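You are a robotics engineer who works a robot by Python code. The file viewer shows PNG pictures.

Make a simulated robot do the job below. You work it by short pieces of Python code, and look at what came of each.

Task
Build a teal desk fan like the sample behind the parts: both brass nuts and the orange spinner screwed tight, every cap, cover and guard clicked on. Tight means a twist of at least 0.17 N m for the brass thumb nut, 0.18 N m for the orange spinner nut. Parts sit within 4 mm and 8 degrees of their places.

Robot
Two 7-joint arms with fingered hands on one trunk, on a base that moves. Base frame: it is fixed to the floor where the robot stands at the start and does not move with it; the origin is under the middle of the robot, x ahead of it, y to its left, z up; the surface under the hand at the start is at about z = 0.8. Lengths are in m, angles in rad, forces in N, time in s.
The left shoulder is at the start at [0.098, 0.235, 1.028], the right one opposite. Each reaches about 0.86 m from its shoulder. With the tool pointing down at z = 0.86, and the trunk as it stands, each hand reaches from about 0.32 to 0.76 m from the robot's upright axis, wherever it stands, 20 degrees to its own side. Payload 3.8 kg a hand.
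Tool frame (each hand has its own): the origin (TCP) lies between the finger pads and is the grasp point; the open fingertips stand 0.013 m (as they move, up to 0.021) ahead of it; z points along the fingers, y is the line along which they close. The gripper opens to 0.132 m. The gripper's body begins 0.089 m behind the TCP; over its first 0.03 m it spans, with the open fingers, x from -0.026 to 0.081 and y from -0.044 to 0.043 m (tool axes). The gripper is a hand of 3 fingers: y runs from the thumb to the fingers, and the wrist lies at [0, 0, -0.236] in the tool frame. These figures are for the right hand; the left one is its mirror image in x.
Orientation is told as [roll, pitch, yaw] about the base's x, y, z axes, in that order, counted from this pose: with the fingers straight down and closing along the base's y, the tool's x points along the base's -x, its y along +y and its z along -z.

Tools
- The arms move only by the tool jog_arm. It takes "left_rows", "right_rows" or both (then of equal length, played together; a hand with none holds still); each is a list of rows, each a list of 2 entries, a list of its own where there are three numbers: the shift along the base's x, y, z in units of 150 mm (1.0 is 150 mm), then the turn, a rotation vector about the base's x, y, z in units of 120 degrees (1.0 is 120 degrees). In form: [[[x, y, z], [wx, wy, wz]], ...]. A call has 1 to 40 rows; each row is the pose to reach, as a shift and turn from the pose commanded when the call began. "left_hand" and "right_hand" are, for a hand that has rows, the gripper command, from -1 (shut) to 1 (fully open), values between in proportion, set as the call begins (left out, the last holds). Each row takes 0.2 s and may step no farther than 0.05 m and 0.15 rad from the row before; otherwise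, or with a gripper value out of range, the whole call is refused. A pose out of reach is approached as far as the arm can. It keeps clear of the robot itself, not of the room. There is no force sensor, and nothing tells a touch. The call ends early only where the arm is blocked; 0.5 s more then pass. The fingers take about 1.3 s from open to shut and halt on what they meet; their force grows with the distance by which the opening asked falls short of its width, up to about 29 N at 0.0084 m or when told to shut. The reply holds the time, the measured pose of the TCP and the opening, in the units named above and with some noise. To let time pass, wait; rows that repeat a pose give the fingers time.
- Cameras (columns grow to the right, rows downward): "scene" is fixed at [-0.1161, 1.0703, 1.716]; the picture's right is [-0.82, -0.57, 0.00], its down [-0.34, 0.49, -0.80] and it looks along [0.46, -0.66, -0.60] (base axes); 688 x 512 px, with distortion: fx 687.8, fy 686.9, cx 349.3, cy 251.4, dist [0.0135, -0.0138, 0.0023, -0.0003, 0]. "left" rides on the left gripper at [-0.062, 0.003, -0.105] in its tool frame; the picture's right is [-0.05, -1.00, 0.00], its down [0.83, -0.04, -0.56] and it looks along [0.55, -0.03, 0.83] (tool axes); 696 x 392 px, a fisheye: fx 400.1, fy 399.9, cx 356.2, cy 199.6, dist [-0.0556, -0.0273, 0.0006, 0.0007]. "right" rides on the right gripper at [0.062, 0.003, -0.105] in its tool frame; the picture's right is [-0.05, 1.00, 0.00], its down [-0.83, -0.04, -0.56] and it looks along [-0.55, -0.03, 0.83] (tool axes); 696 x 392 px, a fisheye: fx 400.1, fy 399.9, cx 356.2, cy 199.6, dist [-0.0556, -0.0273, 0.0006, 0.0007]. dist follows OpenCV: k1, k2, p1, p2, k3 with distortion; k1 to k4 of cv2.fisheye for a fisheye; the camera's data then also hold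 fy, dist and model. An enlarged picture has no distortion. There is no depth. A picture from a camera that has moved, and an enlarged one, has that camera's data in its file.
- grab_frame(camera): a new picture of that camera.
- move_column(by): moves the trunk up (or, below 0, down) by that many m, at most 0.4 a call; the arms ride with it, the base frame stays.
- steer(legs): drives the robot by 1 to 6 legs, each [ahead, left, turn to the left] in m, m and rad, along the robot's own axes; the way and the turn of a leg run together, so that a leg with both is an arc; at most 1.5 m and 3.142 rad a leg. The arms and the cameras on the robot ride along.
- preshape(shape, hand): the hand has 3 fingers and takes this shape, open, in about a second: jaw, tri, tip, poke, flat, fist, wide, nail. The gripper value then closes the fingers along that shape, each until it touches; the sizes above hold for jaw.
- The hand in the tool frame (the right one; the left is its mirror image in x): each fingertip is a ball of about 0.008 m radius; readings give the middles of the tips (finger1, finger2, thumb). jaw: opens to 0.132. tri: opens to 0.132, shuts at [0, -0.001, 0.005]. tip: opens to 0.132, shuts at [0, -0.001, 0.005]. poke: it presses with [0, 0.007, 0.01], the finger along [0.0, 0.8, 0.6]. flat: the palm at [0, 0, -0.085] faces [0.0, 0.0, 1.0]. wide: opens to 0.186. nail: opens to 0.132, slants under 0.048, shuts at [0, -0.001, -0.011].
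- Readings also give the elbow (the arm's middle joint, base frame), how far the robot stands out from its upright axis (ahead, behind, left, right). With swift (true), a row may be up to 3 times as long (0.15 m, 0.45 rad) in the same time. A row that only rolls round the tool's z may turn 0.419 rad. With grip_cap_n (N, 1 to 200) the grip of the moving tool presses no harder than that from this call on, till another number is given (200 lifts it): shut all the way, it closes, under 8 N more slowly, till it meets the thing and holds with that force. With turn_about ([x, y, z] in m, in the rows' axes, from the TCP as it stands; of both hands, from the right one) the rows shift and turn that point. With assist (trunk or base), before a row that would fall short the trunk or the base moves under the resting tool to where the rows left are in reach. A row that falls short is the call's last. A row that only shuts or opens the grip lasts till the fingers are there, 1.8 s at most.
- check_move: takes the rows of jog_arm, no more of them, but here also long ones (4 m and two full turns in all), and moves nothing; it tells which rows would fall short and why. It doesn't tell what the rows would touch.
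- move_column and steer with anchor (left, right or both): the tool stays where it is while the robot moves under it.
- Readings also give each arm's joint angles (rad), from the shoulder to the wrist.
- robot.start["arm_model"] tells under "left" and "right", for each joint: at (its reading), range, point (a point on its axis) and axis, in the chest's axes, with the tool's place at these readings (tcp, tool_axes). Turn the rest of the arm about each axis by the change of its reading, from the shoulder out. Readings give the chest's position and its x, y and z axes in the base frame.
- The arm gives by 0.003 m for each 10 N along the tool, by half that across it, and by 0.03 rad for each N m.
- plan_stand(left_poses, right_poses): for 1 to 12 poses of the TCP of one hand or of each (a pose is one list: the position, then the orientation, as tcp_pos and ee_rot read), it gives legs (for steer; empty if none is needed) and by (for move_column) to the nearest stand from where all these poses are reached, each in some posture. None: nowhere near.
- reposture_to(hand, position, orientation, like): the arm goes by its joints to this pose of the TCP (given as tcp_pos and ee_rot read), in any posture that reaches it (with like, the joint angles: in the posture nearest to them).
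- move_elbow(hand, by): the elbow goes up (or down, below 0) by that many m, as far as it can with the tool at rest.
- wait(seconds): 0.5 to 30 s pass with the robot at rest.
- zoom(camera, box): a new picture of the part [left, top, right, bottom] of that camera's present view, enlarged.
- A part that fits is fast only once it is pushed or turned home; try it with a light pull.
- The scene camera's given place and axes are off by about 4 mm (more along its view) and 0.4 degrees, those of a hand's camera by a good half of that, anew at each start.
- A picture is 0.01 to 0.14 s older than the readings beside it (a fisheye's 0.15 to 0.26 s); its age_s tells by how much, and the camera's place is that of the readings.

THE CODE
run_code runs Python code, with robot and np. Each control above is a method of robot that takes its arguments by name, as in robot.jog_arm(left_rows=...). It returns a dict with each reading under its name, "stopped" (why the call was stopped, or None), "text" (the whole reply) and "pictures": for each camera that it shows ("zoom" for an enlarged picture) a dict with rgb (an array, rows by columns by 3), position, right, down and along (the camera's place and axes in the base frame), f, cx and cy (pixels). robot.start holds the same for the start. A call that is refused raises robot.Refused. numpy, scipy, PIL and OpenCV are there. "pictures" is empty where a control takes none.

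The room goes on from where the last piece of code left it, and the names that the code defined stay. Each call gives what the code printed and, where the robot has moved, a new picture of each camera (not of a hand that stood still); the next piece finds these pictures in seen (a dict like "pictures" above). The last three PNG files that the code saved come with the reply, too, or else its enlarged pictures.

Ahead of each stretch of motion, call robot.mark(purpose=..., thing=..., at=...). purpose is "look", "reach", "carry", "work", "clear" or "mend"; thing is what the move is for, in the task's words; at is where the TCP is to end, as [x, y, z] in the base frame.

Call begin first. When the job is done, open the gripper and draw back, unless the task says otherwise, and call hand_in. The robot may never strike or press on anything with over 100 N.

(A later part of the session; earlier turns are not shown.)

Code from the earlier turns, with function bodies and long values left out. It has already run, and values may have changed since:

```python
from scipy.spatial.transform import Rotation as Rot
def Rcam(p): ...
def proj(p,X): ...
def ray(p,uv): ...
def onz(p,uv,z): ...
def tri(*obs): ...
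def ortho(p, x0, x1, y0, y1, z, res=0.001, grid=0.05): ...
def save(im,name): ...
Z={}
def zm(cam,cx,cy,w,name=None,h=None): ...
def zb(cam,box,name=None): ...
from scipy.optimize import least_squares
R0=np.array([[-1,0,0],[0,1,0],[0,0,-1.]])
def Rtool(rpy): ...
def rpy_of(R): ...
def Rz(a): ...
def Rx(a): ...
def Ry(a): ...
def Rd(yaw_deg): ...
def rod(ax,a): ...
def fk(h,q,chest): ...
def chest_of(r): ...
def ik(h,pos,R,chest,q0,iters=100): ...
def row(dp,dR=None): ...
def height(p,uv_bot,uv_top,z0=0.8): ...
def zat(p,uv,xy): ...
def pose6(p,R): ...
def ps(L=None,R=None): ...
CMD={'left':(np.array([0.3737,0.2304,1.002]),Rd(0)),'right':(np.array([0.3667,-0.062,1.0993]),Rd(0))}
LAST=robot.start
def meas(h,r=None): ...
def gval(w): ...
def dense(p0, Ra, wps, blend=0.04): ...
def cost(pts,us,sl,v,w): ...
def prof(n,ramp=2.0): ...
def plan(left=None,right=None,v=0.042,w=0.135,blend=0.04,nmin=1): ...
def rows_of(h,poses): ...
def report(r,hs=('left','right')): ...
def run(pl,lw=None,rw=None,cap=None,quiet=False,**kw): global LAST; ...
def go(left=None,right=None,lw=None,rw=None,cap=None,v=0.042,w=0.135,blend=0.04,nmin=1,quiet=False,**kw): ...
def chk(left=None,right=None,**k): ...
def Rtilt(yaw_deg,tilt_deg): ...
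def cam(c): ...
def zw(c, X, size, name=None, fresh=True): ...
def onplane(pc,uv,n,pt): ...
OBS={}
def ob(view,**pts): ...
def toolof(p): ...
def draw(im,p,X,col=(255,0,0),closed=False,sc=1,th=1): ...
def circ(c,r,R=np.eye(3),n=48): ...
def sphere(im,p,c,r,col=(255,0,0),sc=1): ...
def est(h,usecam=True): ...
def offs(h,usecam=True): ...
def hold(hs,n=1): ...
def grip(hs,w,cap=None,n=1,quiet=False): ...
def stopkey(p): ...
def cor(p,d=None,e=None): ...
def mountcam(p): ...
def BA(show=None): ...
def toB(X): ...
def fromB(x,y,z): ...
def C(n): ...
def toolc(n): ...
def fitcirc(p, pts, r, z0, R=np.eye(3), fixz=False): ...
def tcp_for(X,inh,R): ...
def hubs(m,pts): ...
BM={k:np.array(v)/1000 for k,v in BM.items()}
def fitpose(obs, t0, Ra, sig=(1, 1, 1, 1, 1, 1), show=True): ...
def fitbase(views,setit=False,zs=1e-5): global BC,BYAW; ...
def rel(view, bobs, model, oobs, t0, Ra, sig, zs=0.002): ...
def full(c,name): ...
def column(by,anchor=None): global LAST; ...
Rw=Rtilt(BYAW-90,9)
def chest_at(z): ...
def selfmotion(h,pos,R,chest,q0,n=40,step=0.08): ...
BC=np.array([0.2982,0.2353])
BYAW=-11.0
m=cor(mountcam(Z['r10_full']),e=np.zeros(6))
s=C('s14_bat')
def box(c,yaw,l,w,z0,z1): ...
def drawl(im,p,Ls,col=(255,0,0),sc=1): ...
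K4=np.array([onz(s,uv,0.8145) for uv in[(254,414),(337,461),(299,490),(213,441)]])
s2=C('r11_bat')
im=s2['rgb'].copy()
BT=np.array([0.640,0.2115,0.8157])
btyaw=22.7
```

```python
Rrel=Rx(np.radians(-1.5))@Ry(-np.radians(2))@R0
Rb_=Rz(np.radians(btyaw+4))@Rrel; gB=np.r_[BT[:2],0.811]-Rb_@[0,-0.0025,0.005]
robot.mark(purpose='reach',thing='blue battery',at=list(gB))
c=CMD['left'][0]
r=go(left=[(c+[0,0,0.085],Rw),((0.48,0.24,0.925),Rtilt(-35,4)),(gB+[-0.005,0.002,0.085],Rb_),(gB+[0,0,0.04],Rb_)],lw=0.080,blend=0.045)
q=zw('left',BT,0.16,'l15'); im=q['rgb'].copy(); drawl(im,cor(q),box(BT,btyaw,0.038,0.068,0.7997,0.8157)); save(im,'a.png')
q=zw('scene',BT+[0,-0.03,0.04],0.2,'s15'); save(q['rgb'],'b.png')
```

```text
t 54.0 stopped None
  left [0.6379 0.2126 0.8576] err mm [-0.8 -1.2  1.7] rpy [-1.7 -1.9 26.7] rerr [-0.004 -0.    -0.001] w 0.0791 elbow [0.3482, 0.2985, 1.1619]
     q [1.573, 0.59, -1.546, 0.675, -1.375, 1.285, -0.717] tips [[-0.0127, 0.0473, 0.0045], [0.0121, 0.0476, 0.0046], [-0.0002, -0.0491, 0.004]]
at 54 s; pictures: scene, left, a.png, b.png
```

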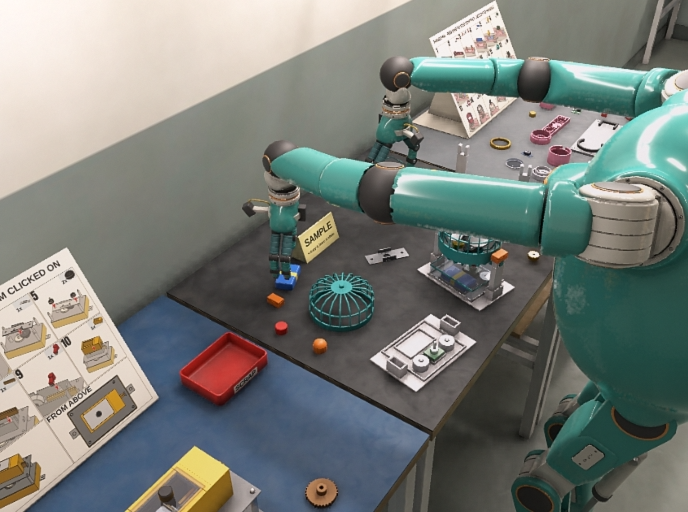

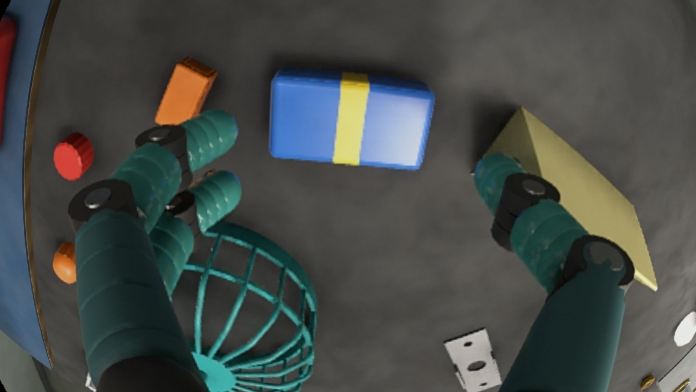

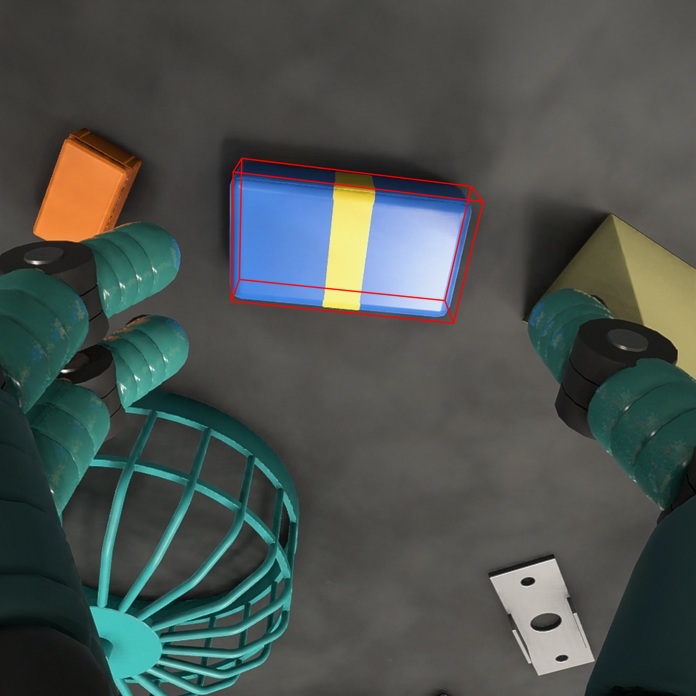

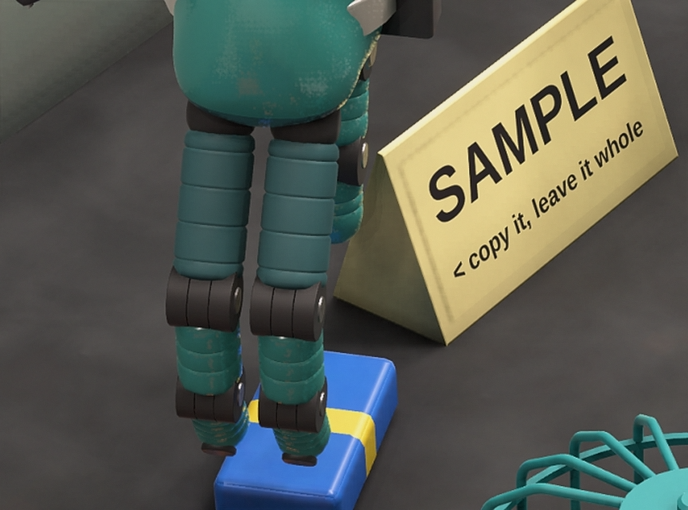

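```python
BT=BT+[0.0002,0.0015,0]; gB=np.r_[BT[:2],0.8112]-Rb_@[0,-0.002,0.005]
r=go(left=[(gB+[0.0004,0.0006,-0.0012],Rb_)],v=0.015)
e=est('left')[0]-gB; print(e)
if np.abs(e).max()<0.0025:
    r=grip(['left'],0,cap=10)
q=zw('left',BT,0.12,'l16'); q=zw('scene',BT+[0,-0.03,0.04],0.2,'s16')
```

```text
t 55.7 stopped None
  left [0.6391 0.2168 0.8175] err mm [-0.4  1.4  2.6] rpy [-1.6 -1.9 26.7] rerr [-0.002  0.001 -0.001] w 0.0791 elbow [0.3485, 0.2814, 1.1336]
     q [1.51, 0.518, -1.546, 0.555, -1.381, 1.236, -0.78] tips [[-0.0127, 0.0473, 0.0045], [0.0121, 0.0476, 0.0046], [-0.0002, -0.0491, 0.004]]
[-0.0005  0.001   0.0008]
t 57.1 stopped None
  left [0.6392 0.2171 0.8177] err mm [-0.3  1.7  2.8] rpy [-1.6 -1.9 26.7] rerr [-0.002  0.001 -0.001] w 0.0635 elbow [0.3485, 0.2814, 1.1336]
     q [1.511, 0.518, -1.546, 0.553, -1.381, 1.237, -0.782] tips [[-0.012, 0.0375, 0.0052], [0.0116, 0.0389, 0.0059], [-0.0001, -0.0414, 0.0044]]
at 57 s; pictures: scene, left, 243_zoom.png, 245_zoom.png
```

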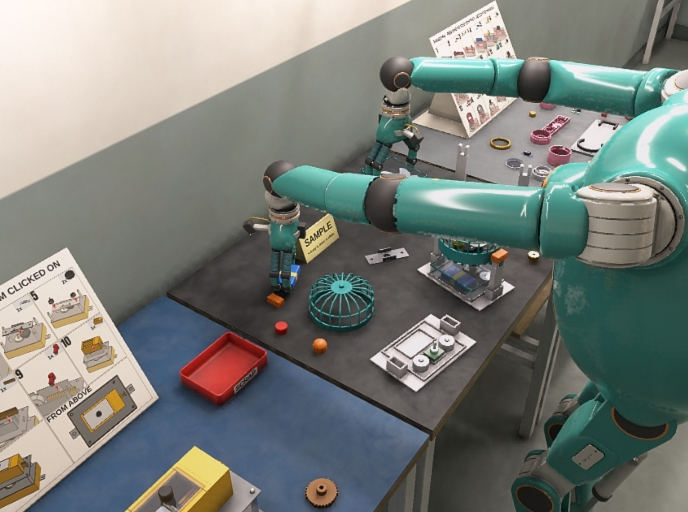

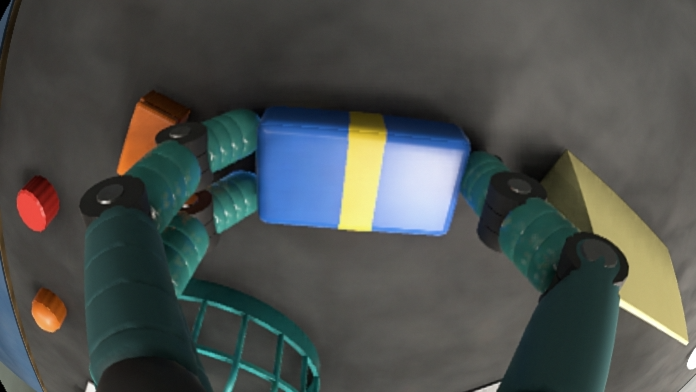

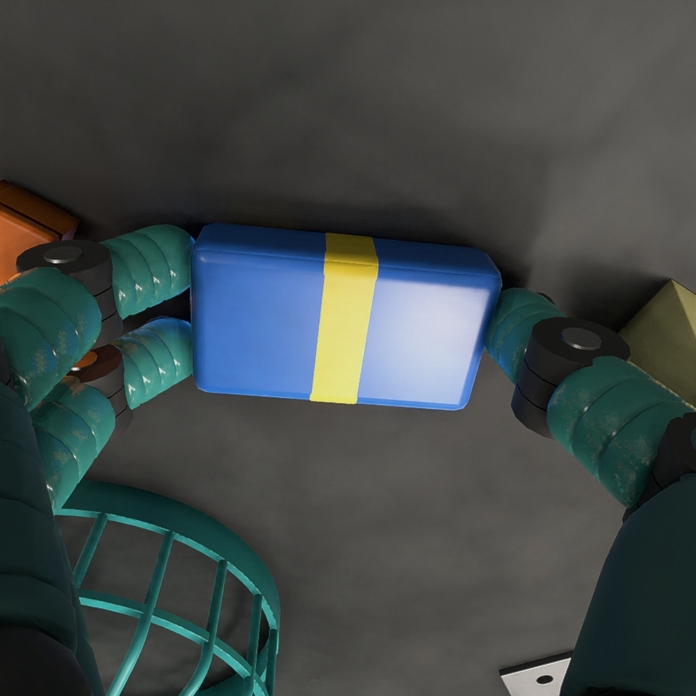

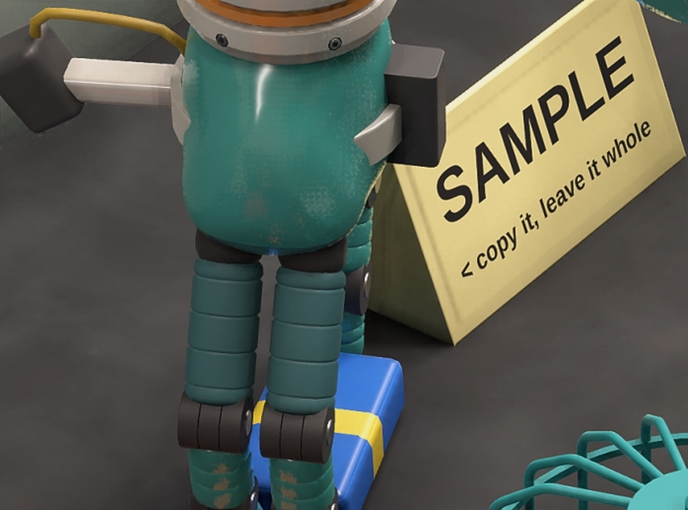

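```python
p,R=est('left'); inB=R.T@(BT-p); Rq=Rz(np.radians(BYAW+4))@Rrel
T=tcp_for(fromB(0.0217,0,0.8205),inB,Rq)+[-0.001,0,0]; print(T)
robot.mark(purpose='carry',thing='blue battery to its tray',at=list(T))
c=CMD['left'][0]
r=go(left=[(c+[-0.004,0.002,0.095],Rb_),(T+[0.03,0,0.085],Rq),(T+[0,0,0.028],Rq)],blend=0.04)
q=zw('left',fromB(0.02,0,0.825),0.14,'l17'); q=zw('scene',fromB(0.015,0.0,0.825),0.14,'s17')
```

```text
[0.3192 0.2346 0.8221]
t 60.2 stopped None
  left [0.3168 0.2364 0.8535] err mm [-2.4  1.8  3.4] rpy [-1.5 -1.9 -6.9] rerr [0.    0.002 0.001] w 0.0632 elbow [0.2225, 0.4951, 1.223]
     q [1.504, 1.361, -1.696, 2.347, -1.831, 1.098, -0.335] tips [[-0.012, 0.0375, 0.0052], [0.0116, 0.0389, 0.0059], [-0.0001, -0.0414, 0.0044]]
at 60 s; pictures: scene, left, 250_zoom.png, 252_zoom.png
```

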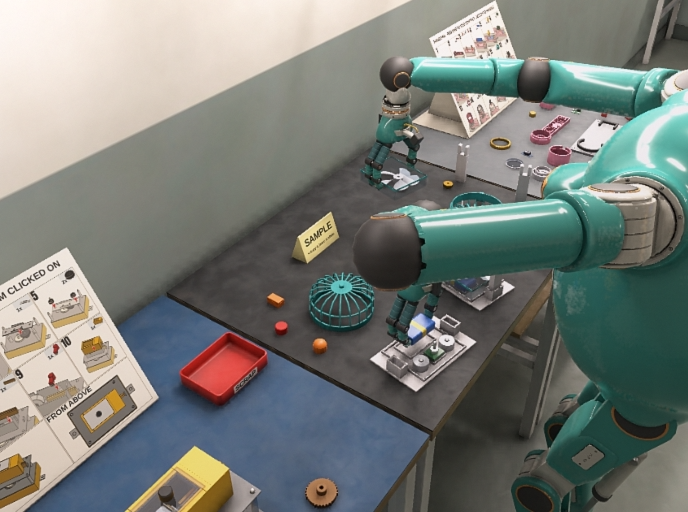

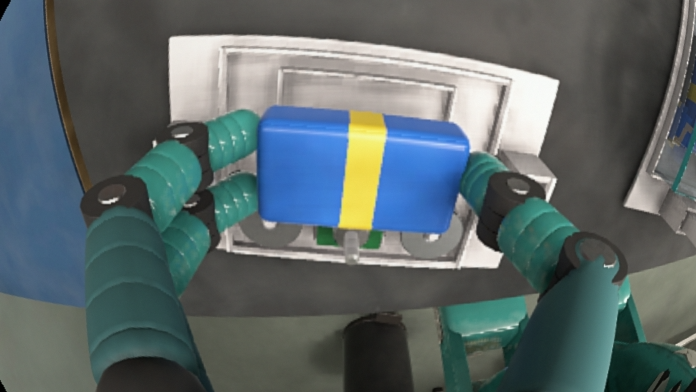

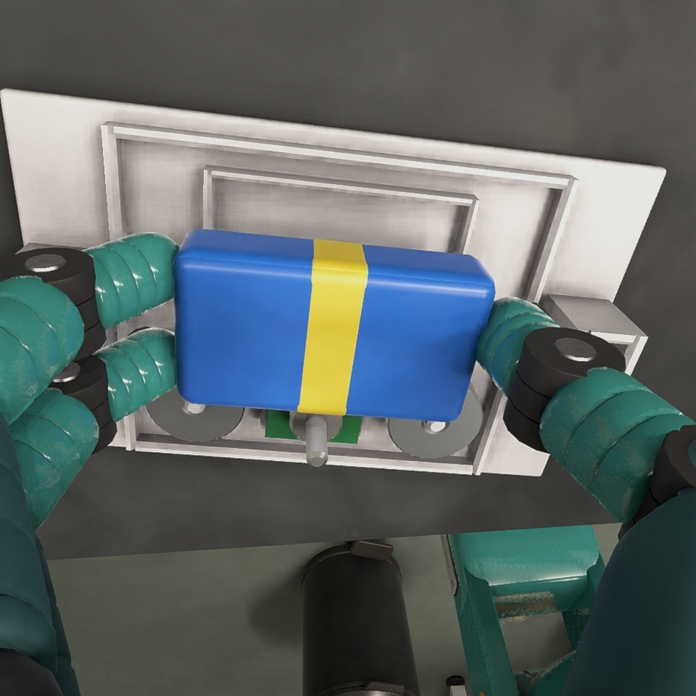

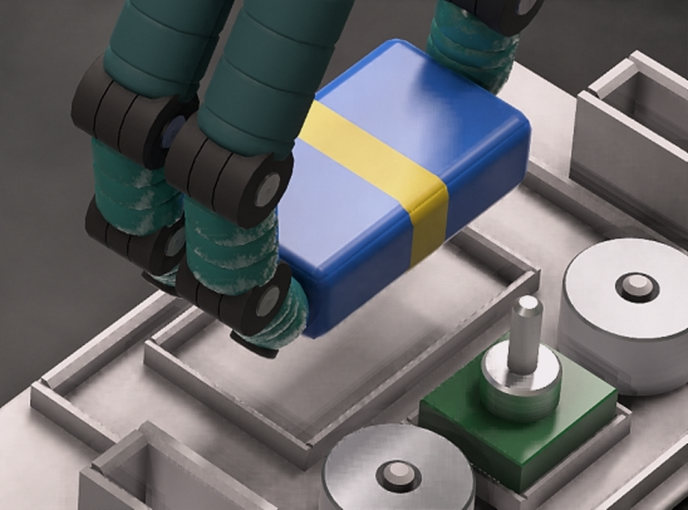

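```python
def anchor(view,bobs,model=None,frame=None,show=True):
    # camera of this view, re-posed so that the known points fit
    p=C(view); model=model or BM; t,R=frame or (np.r_[BC,0],Rz(np.radians(BYAW)))
    X=np.array([t+R@np.array(model[k]) for k in bobs]); uv=np.array(list(bobs.values()),float); c=X.mean(0)
    sig=np.array([.003,.003,.0012,.003,.003,.01]) if p['cam']!='scene' else np.array([.004,.004,.001,.001,.001,.01])
    def mk(x):
        dR=Rot.from_rotvec(x[3:]).as_matrix(); q=dict(p); q['position']=c+dR@(p['position']-c)+x[:3]
        q['right'],q['down'],q['along']=Rcam(p)@dR.T; return q
    s=least_squares(lambda x:np.r_[(proj(mk(x),X)-uv).ravel()/1.3,x/sig],np.zeros(6),x_scale=0.001)
    if show: print(view,'anchor',np.round(s.x*1000,1),'res',np.round(s.fun[:-6]*1.3).astype(int).tolist())
    return mk(s.x)
def rbox(l,w,h,r):
    # points on a rounded box, origin at the middle of its top
    a=np.random.RandomState(0).randn(300,3); a/=np.linalg.norm(a,axis=1)[:,None]
    a=np.vstack([np.abs(a),np.eye(3)]); P=[]
    for s in [(x,y,z) for x in(1,-1) for y in(1,-1) for z in(1,-1)]: P.append((np.array([l/2-r,w/2-r,h/2-r])+a*r)*s)
    return np.vstack(P)-[0,0,h/2]
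from scipy.spatial import ConvexHull
def silres(p,X,uvs):
    H=ConvexHull(proj(p,X)); return (np.array(uvs,float)@H.equations[:,:2].T+H.equations[:,2]).max(1)
def fitsil(obs,t0,Ra,sig,pts=()):
    sig=np.array(sig,float)
    def f(x):
        R=Rot.from_rotvec(x[3:]).as_matrix()@Ra; t=t0+x[:3]
        return np.concatenate([silres(p,t+M@R.T,uvs) for p,M,uvs in obs]+[proj(p,t+R@np.array(m))[0]-uv for p,m,uv in pts]+[x/sig])
    s=least_squares(f,np.zeros(6),x_scale=0.001,diff_step=None); x=s.x; R=Rot.from_rotvec(x[3:]).as_matrix()@Ra; t=t0+x[:3]
    print('in base mm',np.round(toB(t)*1000,1),'rpy',np.round(Rot.from_matrix(Rz(-np.radians(BYAW))@R).as_euler('xyz',degrees=True),1),'res',np.round(s.fun[:-6]).astype(int).tolist()); return t,R
BM['sh']=np.array([-0.023,0,0.8407])
cl=anchor('l17',dict(rim1=(102,124),rim2=(579,179),bt1=(204,169),bt2=(480,198),rim3=(128,452),rim4=(480,474),sh=(317,459)))
cs=anchor('s17',dict(pegL=(398,472),pegR=(637,282),sh=(527,301),rim1=(30,386),bt1=(144,343),bt3=(305,450),bt4=(540,271),sLd=(147,421),sRd=(576,94)))
M=rbox(0.038,0.068,0.016,0.003)
oL=[(220,230),(300,236),(440,251),(230,405),(280,409),(400,416),(440,419),(176,300),(176,360),(490,315),(467,385)]
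oS=[(330,88),(370,53),(440,60),(505,105),(531,135),(529,165),(490,205),(370,300),(340,323)]
t0=fromB(0.02,0,0.852); Rb=Rz(np.radians(BYAW))
fitsil([(cl,M,oL)],t0,Rb,(1,1,.0005,.01,.01,1)); fitsil([(cs,M,oS)],t0,Rb,(1,1,.0005,.01,.01,1))
t,R=fitsil([(cl,M,oL),(cs,M,oS)],t0,Rb,(1,1,.002,.02,.02,1))
```

```text
l17 anchor [  2.9  -0.6  -0.7  -0.7  -1.5 -15.2] res [-1, 0, 1, 0, -1, 0, 0, 2, -1, -2, 0, 1, 2, -2]
s17 anchor [  3.4  -1.5  -0.8   0.2  -0.4 -15.1] res [0, -1, -1, 0, -1, 4, 1, -2, 0, 1, 2, 2, 1, -1, 0, -3, -2, 0]
in base mm [ 19.    2.3 852.9] rpy [ 0.6  0.2 -0. ] res [0, 2, 1, 1, 2, 0, 0, -1, 1, 1, -1]
in base mm [ 20.6   0.2 851.9] rpy [-0.7 -0.4  0.5] res [-3, 1, 3, -1, -2, -1, 1, 0, 0]
in base mm [ 19.3   2.4 853.9] rpy [-0.6 -0.6  0.5] res [0, 1, 0, 1, 1, -1, -1, -2, 0, -1, -4, -3, 1, 5, 0, -1, 0, 0, 0, 0]
at 60 s; pictures: none, as the robot has not moved
```

```python
vb={'l17':dict(rim1=(102,124),rim2=(579,179),bt1=(204,169),bt2=(480,198),rim3=(128,452),rim4=(480,474),sh=(317,459)),'s17':dict(pegL=(398,472),pegR=(637,282),sh=(527,301),rim1=(30,386),bt1=(144,343),bt3=(305,450),bt4=(540,271),sLd=(147,421),sRd=(576,94))}
fitbase({'s_base':{k:OBS[k]['s_base'] for k in BM if k in OBS and 's_base' in OBS[k]}})
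fitbase({'s17':vb['s17']}); fitbase(vb,setit=True); print(BC,BYAW)
p0=est('left')[0]
r=go(left=[(CMD['left'][0]+Rz(np.radians(BYAW))@[0.0018,-0.002,-0.0245],Rq)],v=0.01); print(est('left')[0]-p0)
q=zw('left',fromB(0.02,0,0.815),0.13,'l18'); q=zw('scene',fromB(0.015,0.0,0.815),0.14,'s18')
```

```text
fit [0.298 0.235 0.   ] rpy [  0.  -0. -11.] res [0, 0, 0, 0, 2, 0, -1, 0, -2, -1, 0, 0, 0, 0, 0, 1, 0, 0]
 fit [0.2953 0.2359 0.    ] rpy [ -0.    0.  -10.1] res [0, -1, -2, 0, -1, 4, 2, -2, 0, 1, 2, 2, 1, -1, 1, -3, -2, 0]
 fit [0.2952 0.2358 0.    ] rpy [ -0.    0.  -10.1] res [-1, 0, -1, 0, -1, 0, -1, 1, 0, -3, -1, -1, 2, -4, 0, -1, -1, 0, -1, 4, 2, -2, 0, 1, 2, 2, 1, -1, 1, -3, -2, 0]
[0.2952 0.2358] -10.103301706571205
t 61.5 stopped None
  left [0.32   0.2348 0.8288] err mm [-0.6  2.5  3.2] rpy [-1.5 -1.8 -6.8] rerr [0.001 0.004 0.003] w 0.0632 elbow [0.2316, 0.4908, 1.2052]
     q [1.447, 1.307, -1.71, 2.306, -1.901, 1.072, -0.309] tips [[-0.012, 0.0375, 0.0052], [0.0116, 0.0389, 0.0059], [-0.0001, -0.0414, 0.0044]]
[ 0.0023 -0.0032 -0.0257]
at 62 s; pictures: scene, left, 258_zoom.png, 260_zoom.png
```

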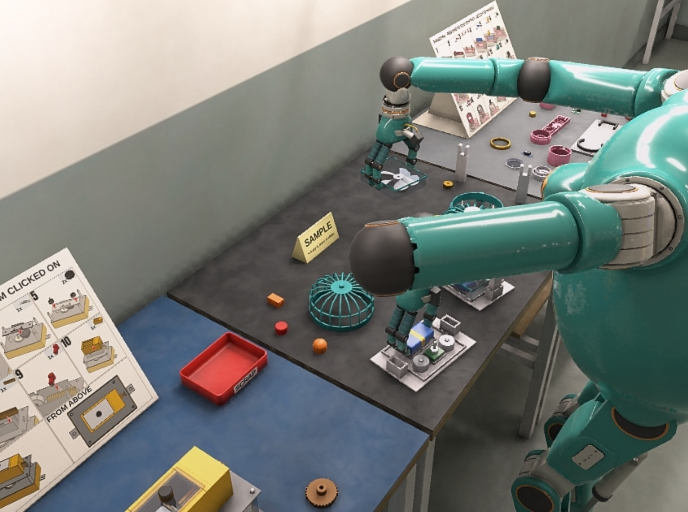

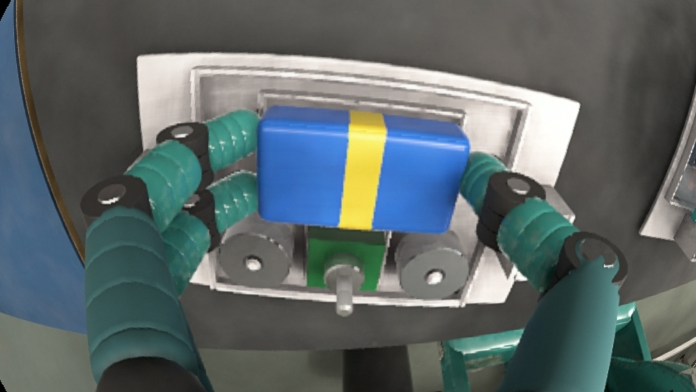

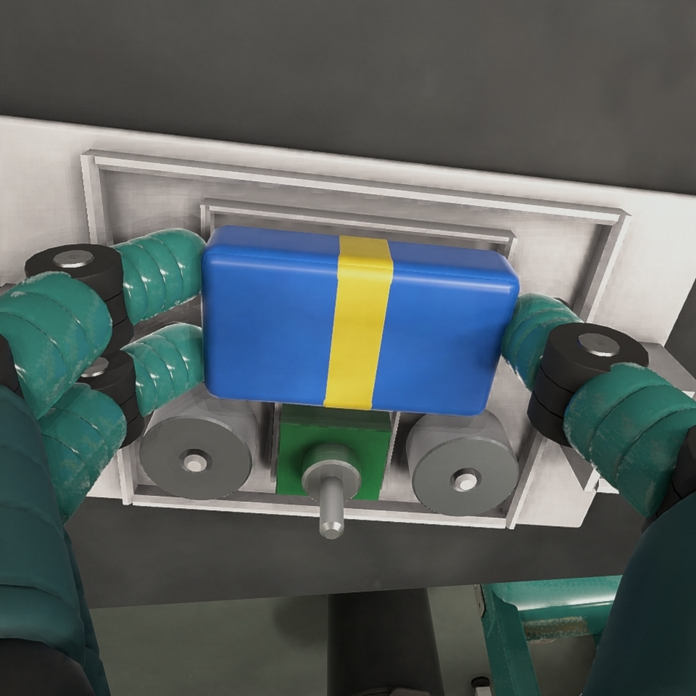

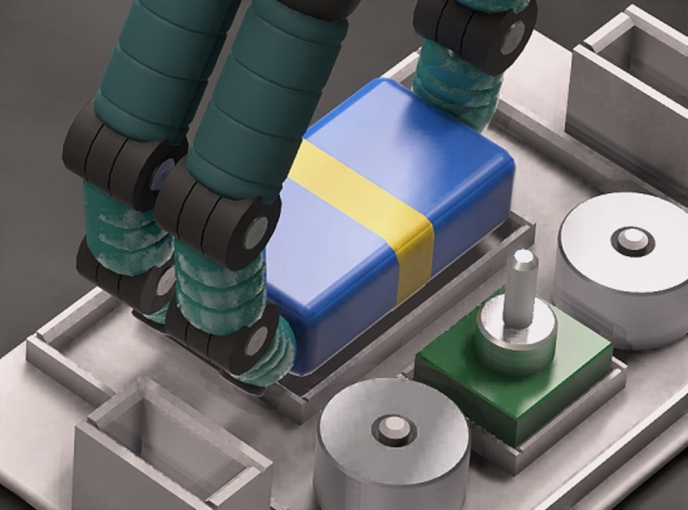

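```python
def incam(c,t,R): return Rcam(c)@(t-c['position']),Rcam(c)@R
def fromcam(c,tr): return c['position']+Rcam(c).T@tr[0],Rcam(c).T@tr[1]
def showB(t,R): print('in base mm',np.round(toB(t)*1000,1),'rpy',np.round(Rot.from_matrix(Rz(-np.radians(BYAW))@R).as_euler('xyz',degrees=True),1))
cl=anchor('l17',vb['l17']); cs=anchor('s17',vb['s17'])
t,R=fitsil([(cl,M,oL),(cs,M,oS)],fromB(0.02,0,0.852),Rz(np.radians(BYAW)),(1,1,.002,.02,.02,1)); held=incam(cl,t,R)
c2=anchor('l18',dict(rim1=(81,155),rim2=(632,214),bt1=(200,205),bt2=(517,237),rim3=(124,506),rim4=(513,529),sh=(332,531),pegL=(197,464),pegR=(466,483)))
showB(*fromcam(c2,held))
c3=anchor('s18',dict(pegL=(394,425),pegR=(632,236),sh=(523,256),rim1=(27,340),bt3=(301,404),bt4=(536,226),sRd=(572,49)))
fitsil([(c3,M,[(330,115),(365,88),(420,95),(490,137),(514,165),(513,205),(470,250),(380,324),(330,362)])],fromB(0.021,0,0.828),Rz(np.radians(BYAW)),(1,1,.0005,.01,.01,1))
```

```text
l17 anchor [-0.   0.1 -0.7 -0.4 -1.5 -0.3] res [-1, 1, 1, 0, -1, 0, 0, 2, -1, -2, 0, 0, 2, -2]
s17 anchor [ 0.4 -0.9 -1.   0.1 -0.3 -0.1] res [0, -1, -1, 0, -1, 4, 1, -2, 0, 1, 2, 2, 1, -1, 0, -2, -2, 0]
in base mm [ 19.3   2.4 853.8] rpy [-0.6 -0.6  0.4] res [0, 2, 0, 1, 1, -1, -1, -2, 0, -1, -4, -3, 1, 5, 0, -1, 0, 0, 0, 0]
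l18 anchor [-0.2  0.4 -0.3  0.3 -1.5  1.8] res [-1, 0, 0, 1, 0, 0, 0, 1, 0, -1, 1, 0, 2, -3, -2, 1, 1, 0]
in base mm [ 22.3  -0.6 828.3] rpy [-0.6 -0.5  0.4]
s18 anchor [ 0.2 -0.2 -0.3 -0.3 -0.3  1.4] res [0, -1, 0, 0, -1, 3, 0, -2, 2, 2, 1, -2, -1, -1]
in base mm [ 21.3  -0.3 827.9] rpy [-0.8 -0.   1.5] res [-1, -2, 3, 3, -5, -2, 3, 2, -1]
at 62 s; pictures: none, as the robot has not moved
```

```python
c=CMD['left'][0]+[-0.0003,0.0002,0]
r=run({'left':[(c+[0,0,-dz],Rq) for dz in(0.0015,0.0035,0.005)]})
robot.mark(purpose='clear',thing='blue battery',at=list(CMD['left'][0]+[0,0,0.05]))
r=grip(['left'],0.076)
q=zw('left',fromB(0.02,0,0.815),0.13,'l19'); q=zw('scene',fromB(0.015,0.0,0.815),0.14,'s19')
```

```text
t 62.4 stopped None
  left [0.3192 0.2336 0.8234] err mm [-1.1  1.1  2.8] rpy [-1.5 -1.9 -6.8] rerr [0.    0.002 0.003] w 0.0632 elbow [0.2316, 0.491, 1.2036]
     q [1.435, 1.3, -1.714, 2.297, -1.915, 1.066, -0.305] tips [[-0.012, 0.0375, 0.0052], [0.0116, 0.0389, 0.0059], [-0.0001, -0.0414, 0.0044]]
t 63.4 stopped None
  left [0.3192 0.2333 0.8236] err mm [-1.1  0.8  3. ] rpy [-1.5 -1.9 -6.9] rerr [0.    0.002 0.001] w 0.0758 elbow [0.2316, 0.491, 1.2036]
     q [1.436, 1.3, -1.714, 2.297, -1.915, 1.066, -0.305] tips [[-0.0119, 0.0455, 0.0056], [0.0122, 0.0448, 0.0044], [-0.001, -0.0483, 0.0038]]
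at 63 s; pictures: scene, left, 265_zoom.png, 267_zoom.png
```

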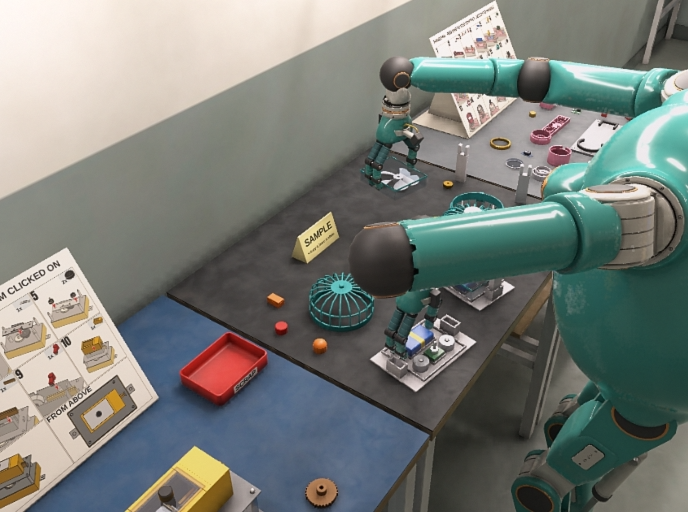

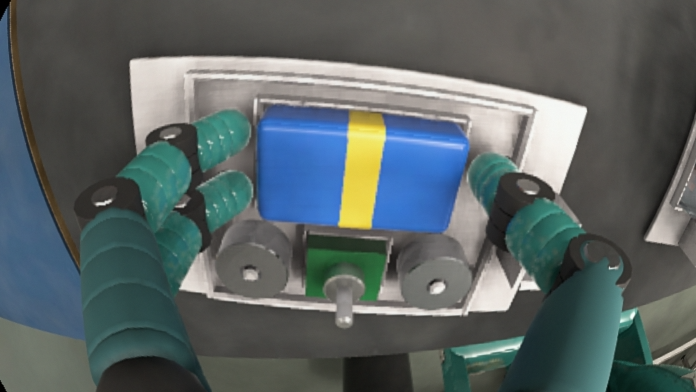

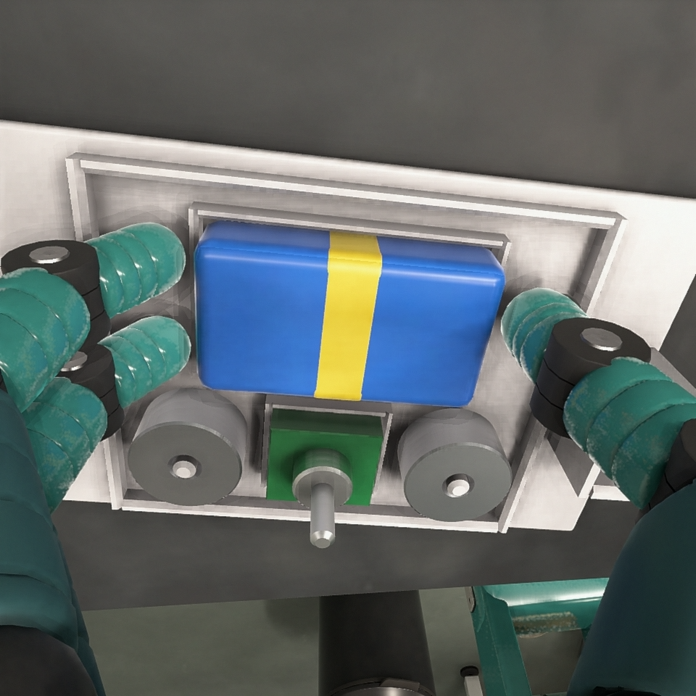

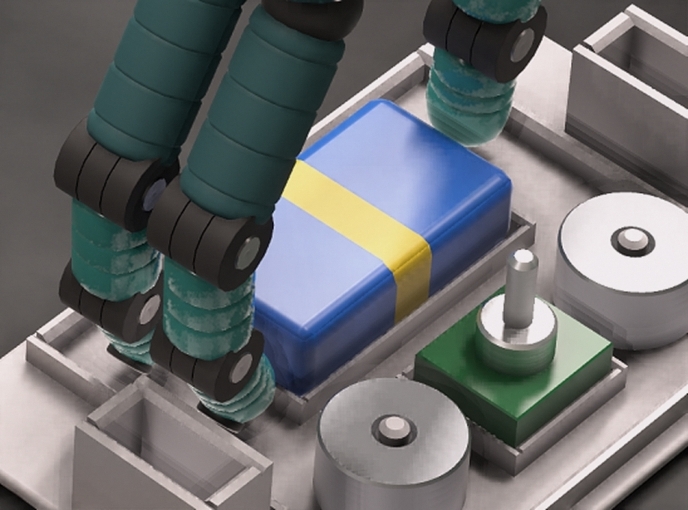

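```python
s=C('s14_kn')
full('left','l19_full')
def cylfit(s,top,botfront,left,right,z0=0.7997):
    # top: pixel of top centre; botfront: lowest pixel of the foot; left/right: side pixels
    out=None
    for z in np.arange(z0+0.003,z0+0.05,0.0001):
        c=onz(s,top,z); r=np.linalg.norm(onz(s,left,z)-onz(s,right,z))/2
        e=abs(np.linalg.norm(onz(s,botfront,z0)[:2]-c[:2])-r)
        if out is None or (e<out[0] and z>z0+0.008): out=(e,c,r)
    return out
print('knob',cylfit(s,(202,233),(203,296),(160,236),(244,231)))
print('spinner',onz(s,(453,419),0.7997),np.linalg.norm(onz(s,(408,365),0.812)-onz(s,(500,362),0.812)))
zw('scene',[0.33,0.0,0.83],0.2,'s19_samp'); zw('left',[0.33,0.03,0.82],0.12,'l19_samp'); zw('right',[0.45,-0.25,0.82],0.25,'r19')
```

```text
knob (np.float64(4.363374940846709e-05), array([0.5334, 0.3606, 0.8357]), np.float64(0.01206692607355352))
spinner [0.4514 0.3513 0.7997] 0.026307866360446026
at 63 s; pictures: 271_zoom.png, 273_zoom.png, 275_zoom.png
```

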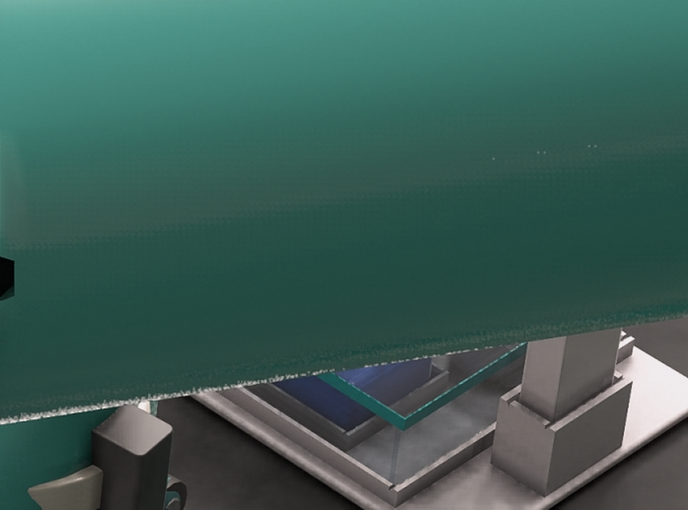

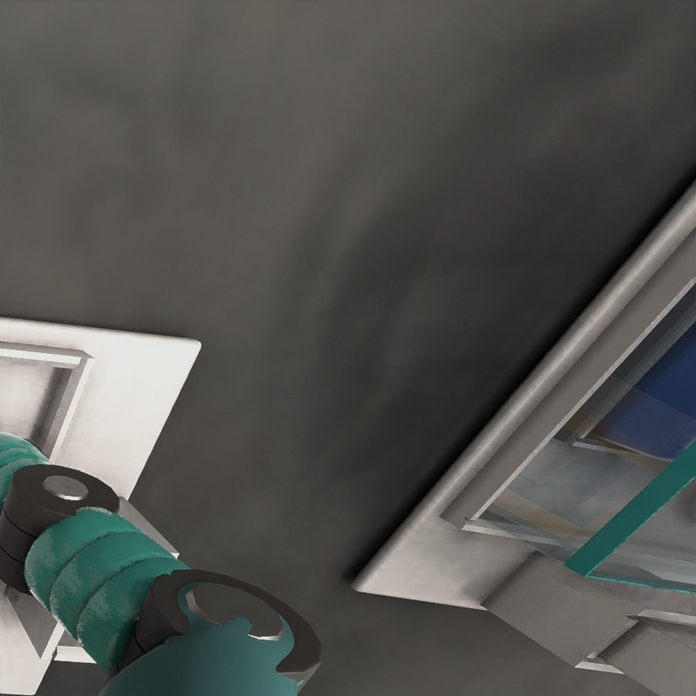

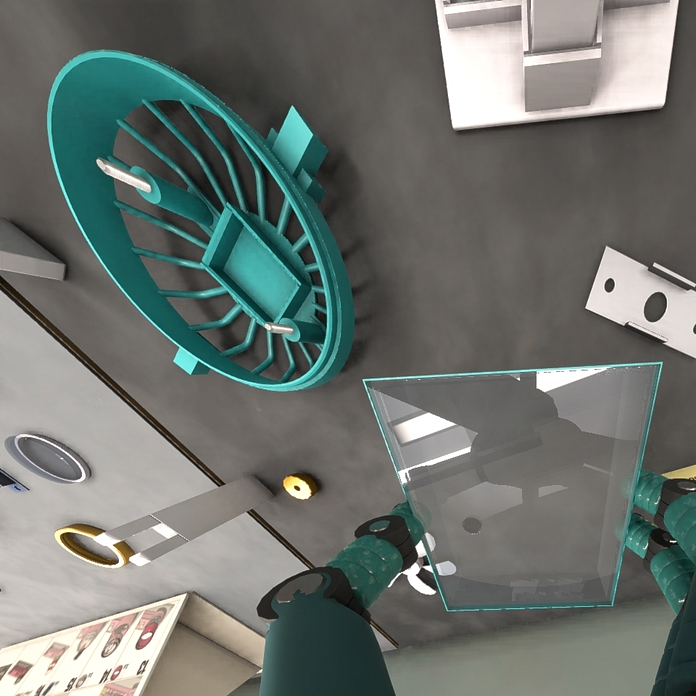

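```python
def cylfit(s,top,botfront,left,right,z0=0.7997):
    F=onz(s,botfront,z0); d=F-s['position']; d[2]=0; d/=np.linalg.norm(d); z=z0+0.012
    for i in range(4):
        r=np.linalg.norm(onz(s,left,z)-onz(s,right,z))/2; c=zat(s,top,F+d*r); z=c[2]
    return c,r
KN,rk=cylfit(C('s14_kn'),(202,233),(203,296),(160,236),(244,231)); print(KN,rk)
def merge(pl1,pl2,delay=0):
    # pl2 starts `delay` rows after pl1
    (h1,a),=pl1.items(); (h2,b),=pl2.items(); b=[CMD[h2]]*delay+b; n=max(len(a),len(b))
    return {h1:a+[a[-1]]*(n-len(a)),h2:b+[b[-1]]*(n-len(b))}
def chkp(pl): print(len(next(iter(pl.values()))),'rows:',robot.check_move(**{h+'_rows':rows_of(h,pl[h][:40]) for h in pl})['text'])
def sim(pl,every=2):
    q={h:np.array(LAST[h+'_joint angles']) for h in pl}; ch=chest_of(LAST)
    for i in range(len(next(iter(pl.values())))):
        s=''; P={}
        for h in CMD:
            if h in pl: q[h],e=ik(h,*pl[h][i],ch,q[h])
            t,R,pts,_=fk(h,q[h] if h in pl else LAST[h+'_joint angles'],ch); cx=0.07 if h=='right' else -0.07
            P[h]=np.vstack([np.linspace(pts[1],pts[3],8),np.linspace(pts[3],pts[5],8),np.linspace(pts[5],t,8),[t+R@[cx,0,-0.115]]])
            if h in pl: s+=' %s %s el %s e%.0f'%(h[0],np.round(t,3),np.round(pts[3],2),e*1000)
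        d=np.linalg.norm(P['left'][:,None]-P['right'][None],axis=2).min()
        if i%every==0 or i==len(pl[h if h in pl else next(iter(pl))])-1: print(i,s,'gap %.2f'%d)
    print({h:np.round(q[h],2).tolist() for h in q})
inK=np.array([0.0003,-0.0022,-0.003]); Rk2=Rd(BYAW-90-0.25)
TK=tcp_for(fromB(0,0,0.832),inK,Rk2); print(TK)
Rkn=Rd(5); c=CMD['left'][0]
pL=plan(left=[(c+[0.003,0.003,0.075],Rq),((0.44,0.32,0.90),Rd(0)),(np.r_[KN[:2],0.90],Rkn),(np.r_[KN[:2],0.855],Rkn)],blend=0.035)
pR=plan(right=[((0.52,0.12,0.93),Rd(-50)),((0.36,0.22,0.915),Rd(-88)),(TK+[0,0,0.045],Rk2)],blend=0.08)
pl=merge(pL,pR,4); sim(pl); chkp(pl)
```

```text
[0.5499 0.3426 0.8134] 0.01237197714330809
[0.2973 0.2351 0.829 ]
0  l [0.321 0.233 0.83 ] el [0.23 0.49 1.21] e0 r [ 0.57  -0.09   0.935] el [ 0.35 -0.29  1.14] e0 gap 0.34
2  l [0.336 0.244 0.892] el [0.21 0.5  1.24] e0 r [ 0.57  -0.09   0.935] el [ 0.35 -0.29  1.14] e0 gap 0.33
4  l [0.398 0.29  0.898] el [0.21 0.5  1.25] e0 r [ 0.568 -0.081  0.935] el [ 0.35 -0.28  1.14] e0 gap 0.35
6  l [0.467 0.325 0.9  ] el [0.23 0.48 1.24] e0 r [ 0.552 -0.014  0.933] el [ 0.35 -0.23  1.14] e0 gap 0.31
8  l [0.541 0.341 0.892] el [0.28 0.45 1.22] e0 r [0.533 0.061 0.931] el [ 0.35 -0.17  1.14] e0 gap 0.24
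10  l [0.55  0.343 0.855] el [0.29 0.44 1.2 ] e0 r [0.496 0.126 0.928] el [ 0.33 -0.12  1.14] e0 gap 0.19
12  l [0.55  0.343 0.855] el [0.29 0.44 1.2 ] e0 r [0.441 0.169 0.923] el [ 0.32 -0.1   1.13] e0 gap 0.17
14  l [0.55  0.343 0.855] el [0.29 0.44 1.2 ] e0 r [0.389 0.2   0.915] el [ 0.31 -0.09  1.12] e0 gap 0.16
16  l [0.55  0.343 0.855] el [0.29 0.44 1.2 ] e0 r [0.33  0.226 0.893] el [ 0.29 -0.07  1.09] e0 gap 0.18
18  l [0.55  0.343 0.855] el [0.29 0.44 1.2 ] e0 r [0.297 0.235 0.874] el [ 0.28 -0.06  1.08] e0 gap 0.19
{'left': [1.52, 1.08, -1.62, 1.25, -1.38, 1.2, -1.03], 'right': [1.46, -0.24, -1.09, 1.18, 1.08, -1.73, 1.78]}
19 rows: every row is in reach
left fingertips at the last pose, as now bent (base frame): [[0.557, 0.389, 0.851], [0.533, 0.387, 0.852], [0.553, 0.296, 0.853]]
right fingertips at the last pose, as now bent (base frame): [[0.351, 0.238, 0.869], [0.347, 0.214, 0.869], [0.243, 0.246, 0.87]]
at 63 s; pictures: scene
```

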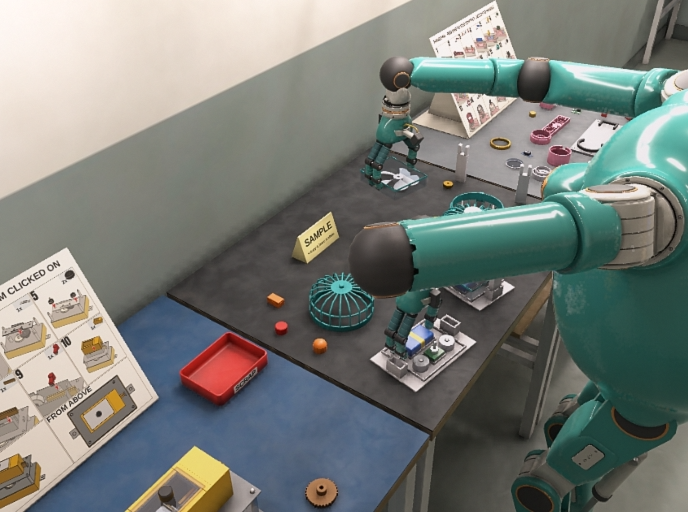

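```python
robot.mark(purpose='carry',thing='clear base cover onto the base',at=list(TK))
r=robot.move_elbow(hand='right',by=0.08); LAST=r; report(r,['right'])
Rkn=Rd(28)
pL=plan(left=[(c+[0.003,0.003,0.075],Rq),((0.44,0.32,0.90),Rd(10)),(np.r_[KN[:2],0.90],Rkn),(np.r_[KN[:2],0.85],Rkn)],blend=0.035)
pl=merge(pL,pR,4); sim(pl,6)
r=run(pl,lw=0.040)
q=zw('right',fromB(0,0,0.84),0.17,'r20'); q=zw('scene',fromB(0,0,0.83),0.2,'s20'); q=zw('left',KN,0.1,'l20')
```

```text
t 64.7 stopped None
  right [ 0.5706 -0.0896  0.9338] err mm [ 0.6  0.4 -1.2] rpy [  0.   -0.1 -15.1] rerr [-0.    -0.001 -0.002] w 0.0868 elbow [0.3516, -0.2895, 1.2183]
     q [1.744, 0.613, -1.534, 1.114, 1.766, -1.395, -0.471] tips [[0.0123, 0.052, 0.0044], [-0.0128, 0.0512, 0.0052], [-0.0002, -0.0551, 0.0031]]
0  l [0.321 0.233 0.831] el [0.23 0.49 1.21] e0 r [ 0.57  -0.09   0.935] el [ 0.35 -0.29  1.22] e0 gap 0.34
6  l [0.475 0.327 0.9  ] el [0.24 0.48 1.24] e0 r [ 0.552 -0.014  0.933] el [ 0.35 -0.23  1.22] e0 gap 0.31
12  l [0.55  0.343 0.85 ] el [0.29 0.44 1.19] e0 r [0.441 0.169 0.923] el [ 0.33 -0.1   1.21] e0 gap 0.17
18  l [0.55  0.343 0.85 ] el [0.29 0.44 1.19] e0 r [0.297 0.235 0.874] el [ 0.3  -0.05  1.21] e0 gap 0.19
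{'left': [1.51, 1.07, -1.63, 1.24, -1.37, 1.18, -0.64], 'right': [1.96, -0.14, -1.62, 1.19, 1.8, -1.21, 1.85]}
t 68.9 stopped None
  left [0.5496 0.3435 0.8503] err mm [-0.3  0.9  0.3] rpy [ 0.1  0.  27.7] rerr [ 0.002  0.001 -0.005] w 0.0396 elbow [0.2886, 0.4349, 1.1936]
     q [1.517, 1.072, -1.644, 1.244, -1.368, 1.18, -0.639] tips [[-0.0121, 0.0273, 0.0052], [0.0126, 0.0278, 0.0049], [0.0004, -0.0297, 0.004]]
  right [0.2964 0.2361 0.8719] err mm [-0.9  1.  -2.1] rpy [   0.     0.2 -100.2] rerr [ 0.003 -0.001  0.003] w 0.0869 elbow [0.2955, -0.0439, 1.2072]
     q [1.965, -0.143, -1.637, 1.187, 1.812, -1.197, 1.843] tips [[0.0118, 0.051, 0.0048], [-0.0128, 0.0512, 0.0052], [-0.0002, -0.0551, 0.0031]]
at 69 s; pictures: scene, right, left, 281_zoom.png, 283_zoom.png, 285_zoom.png
```

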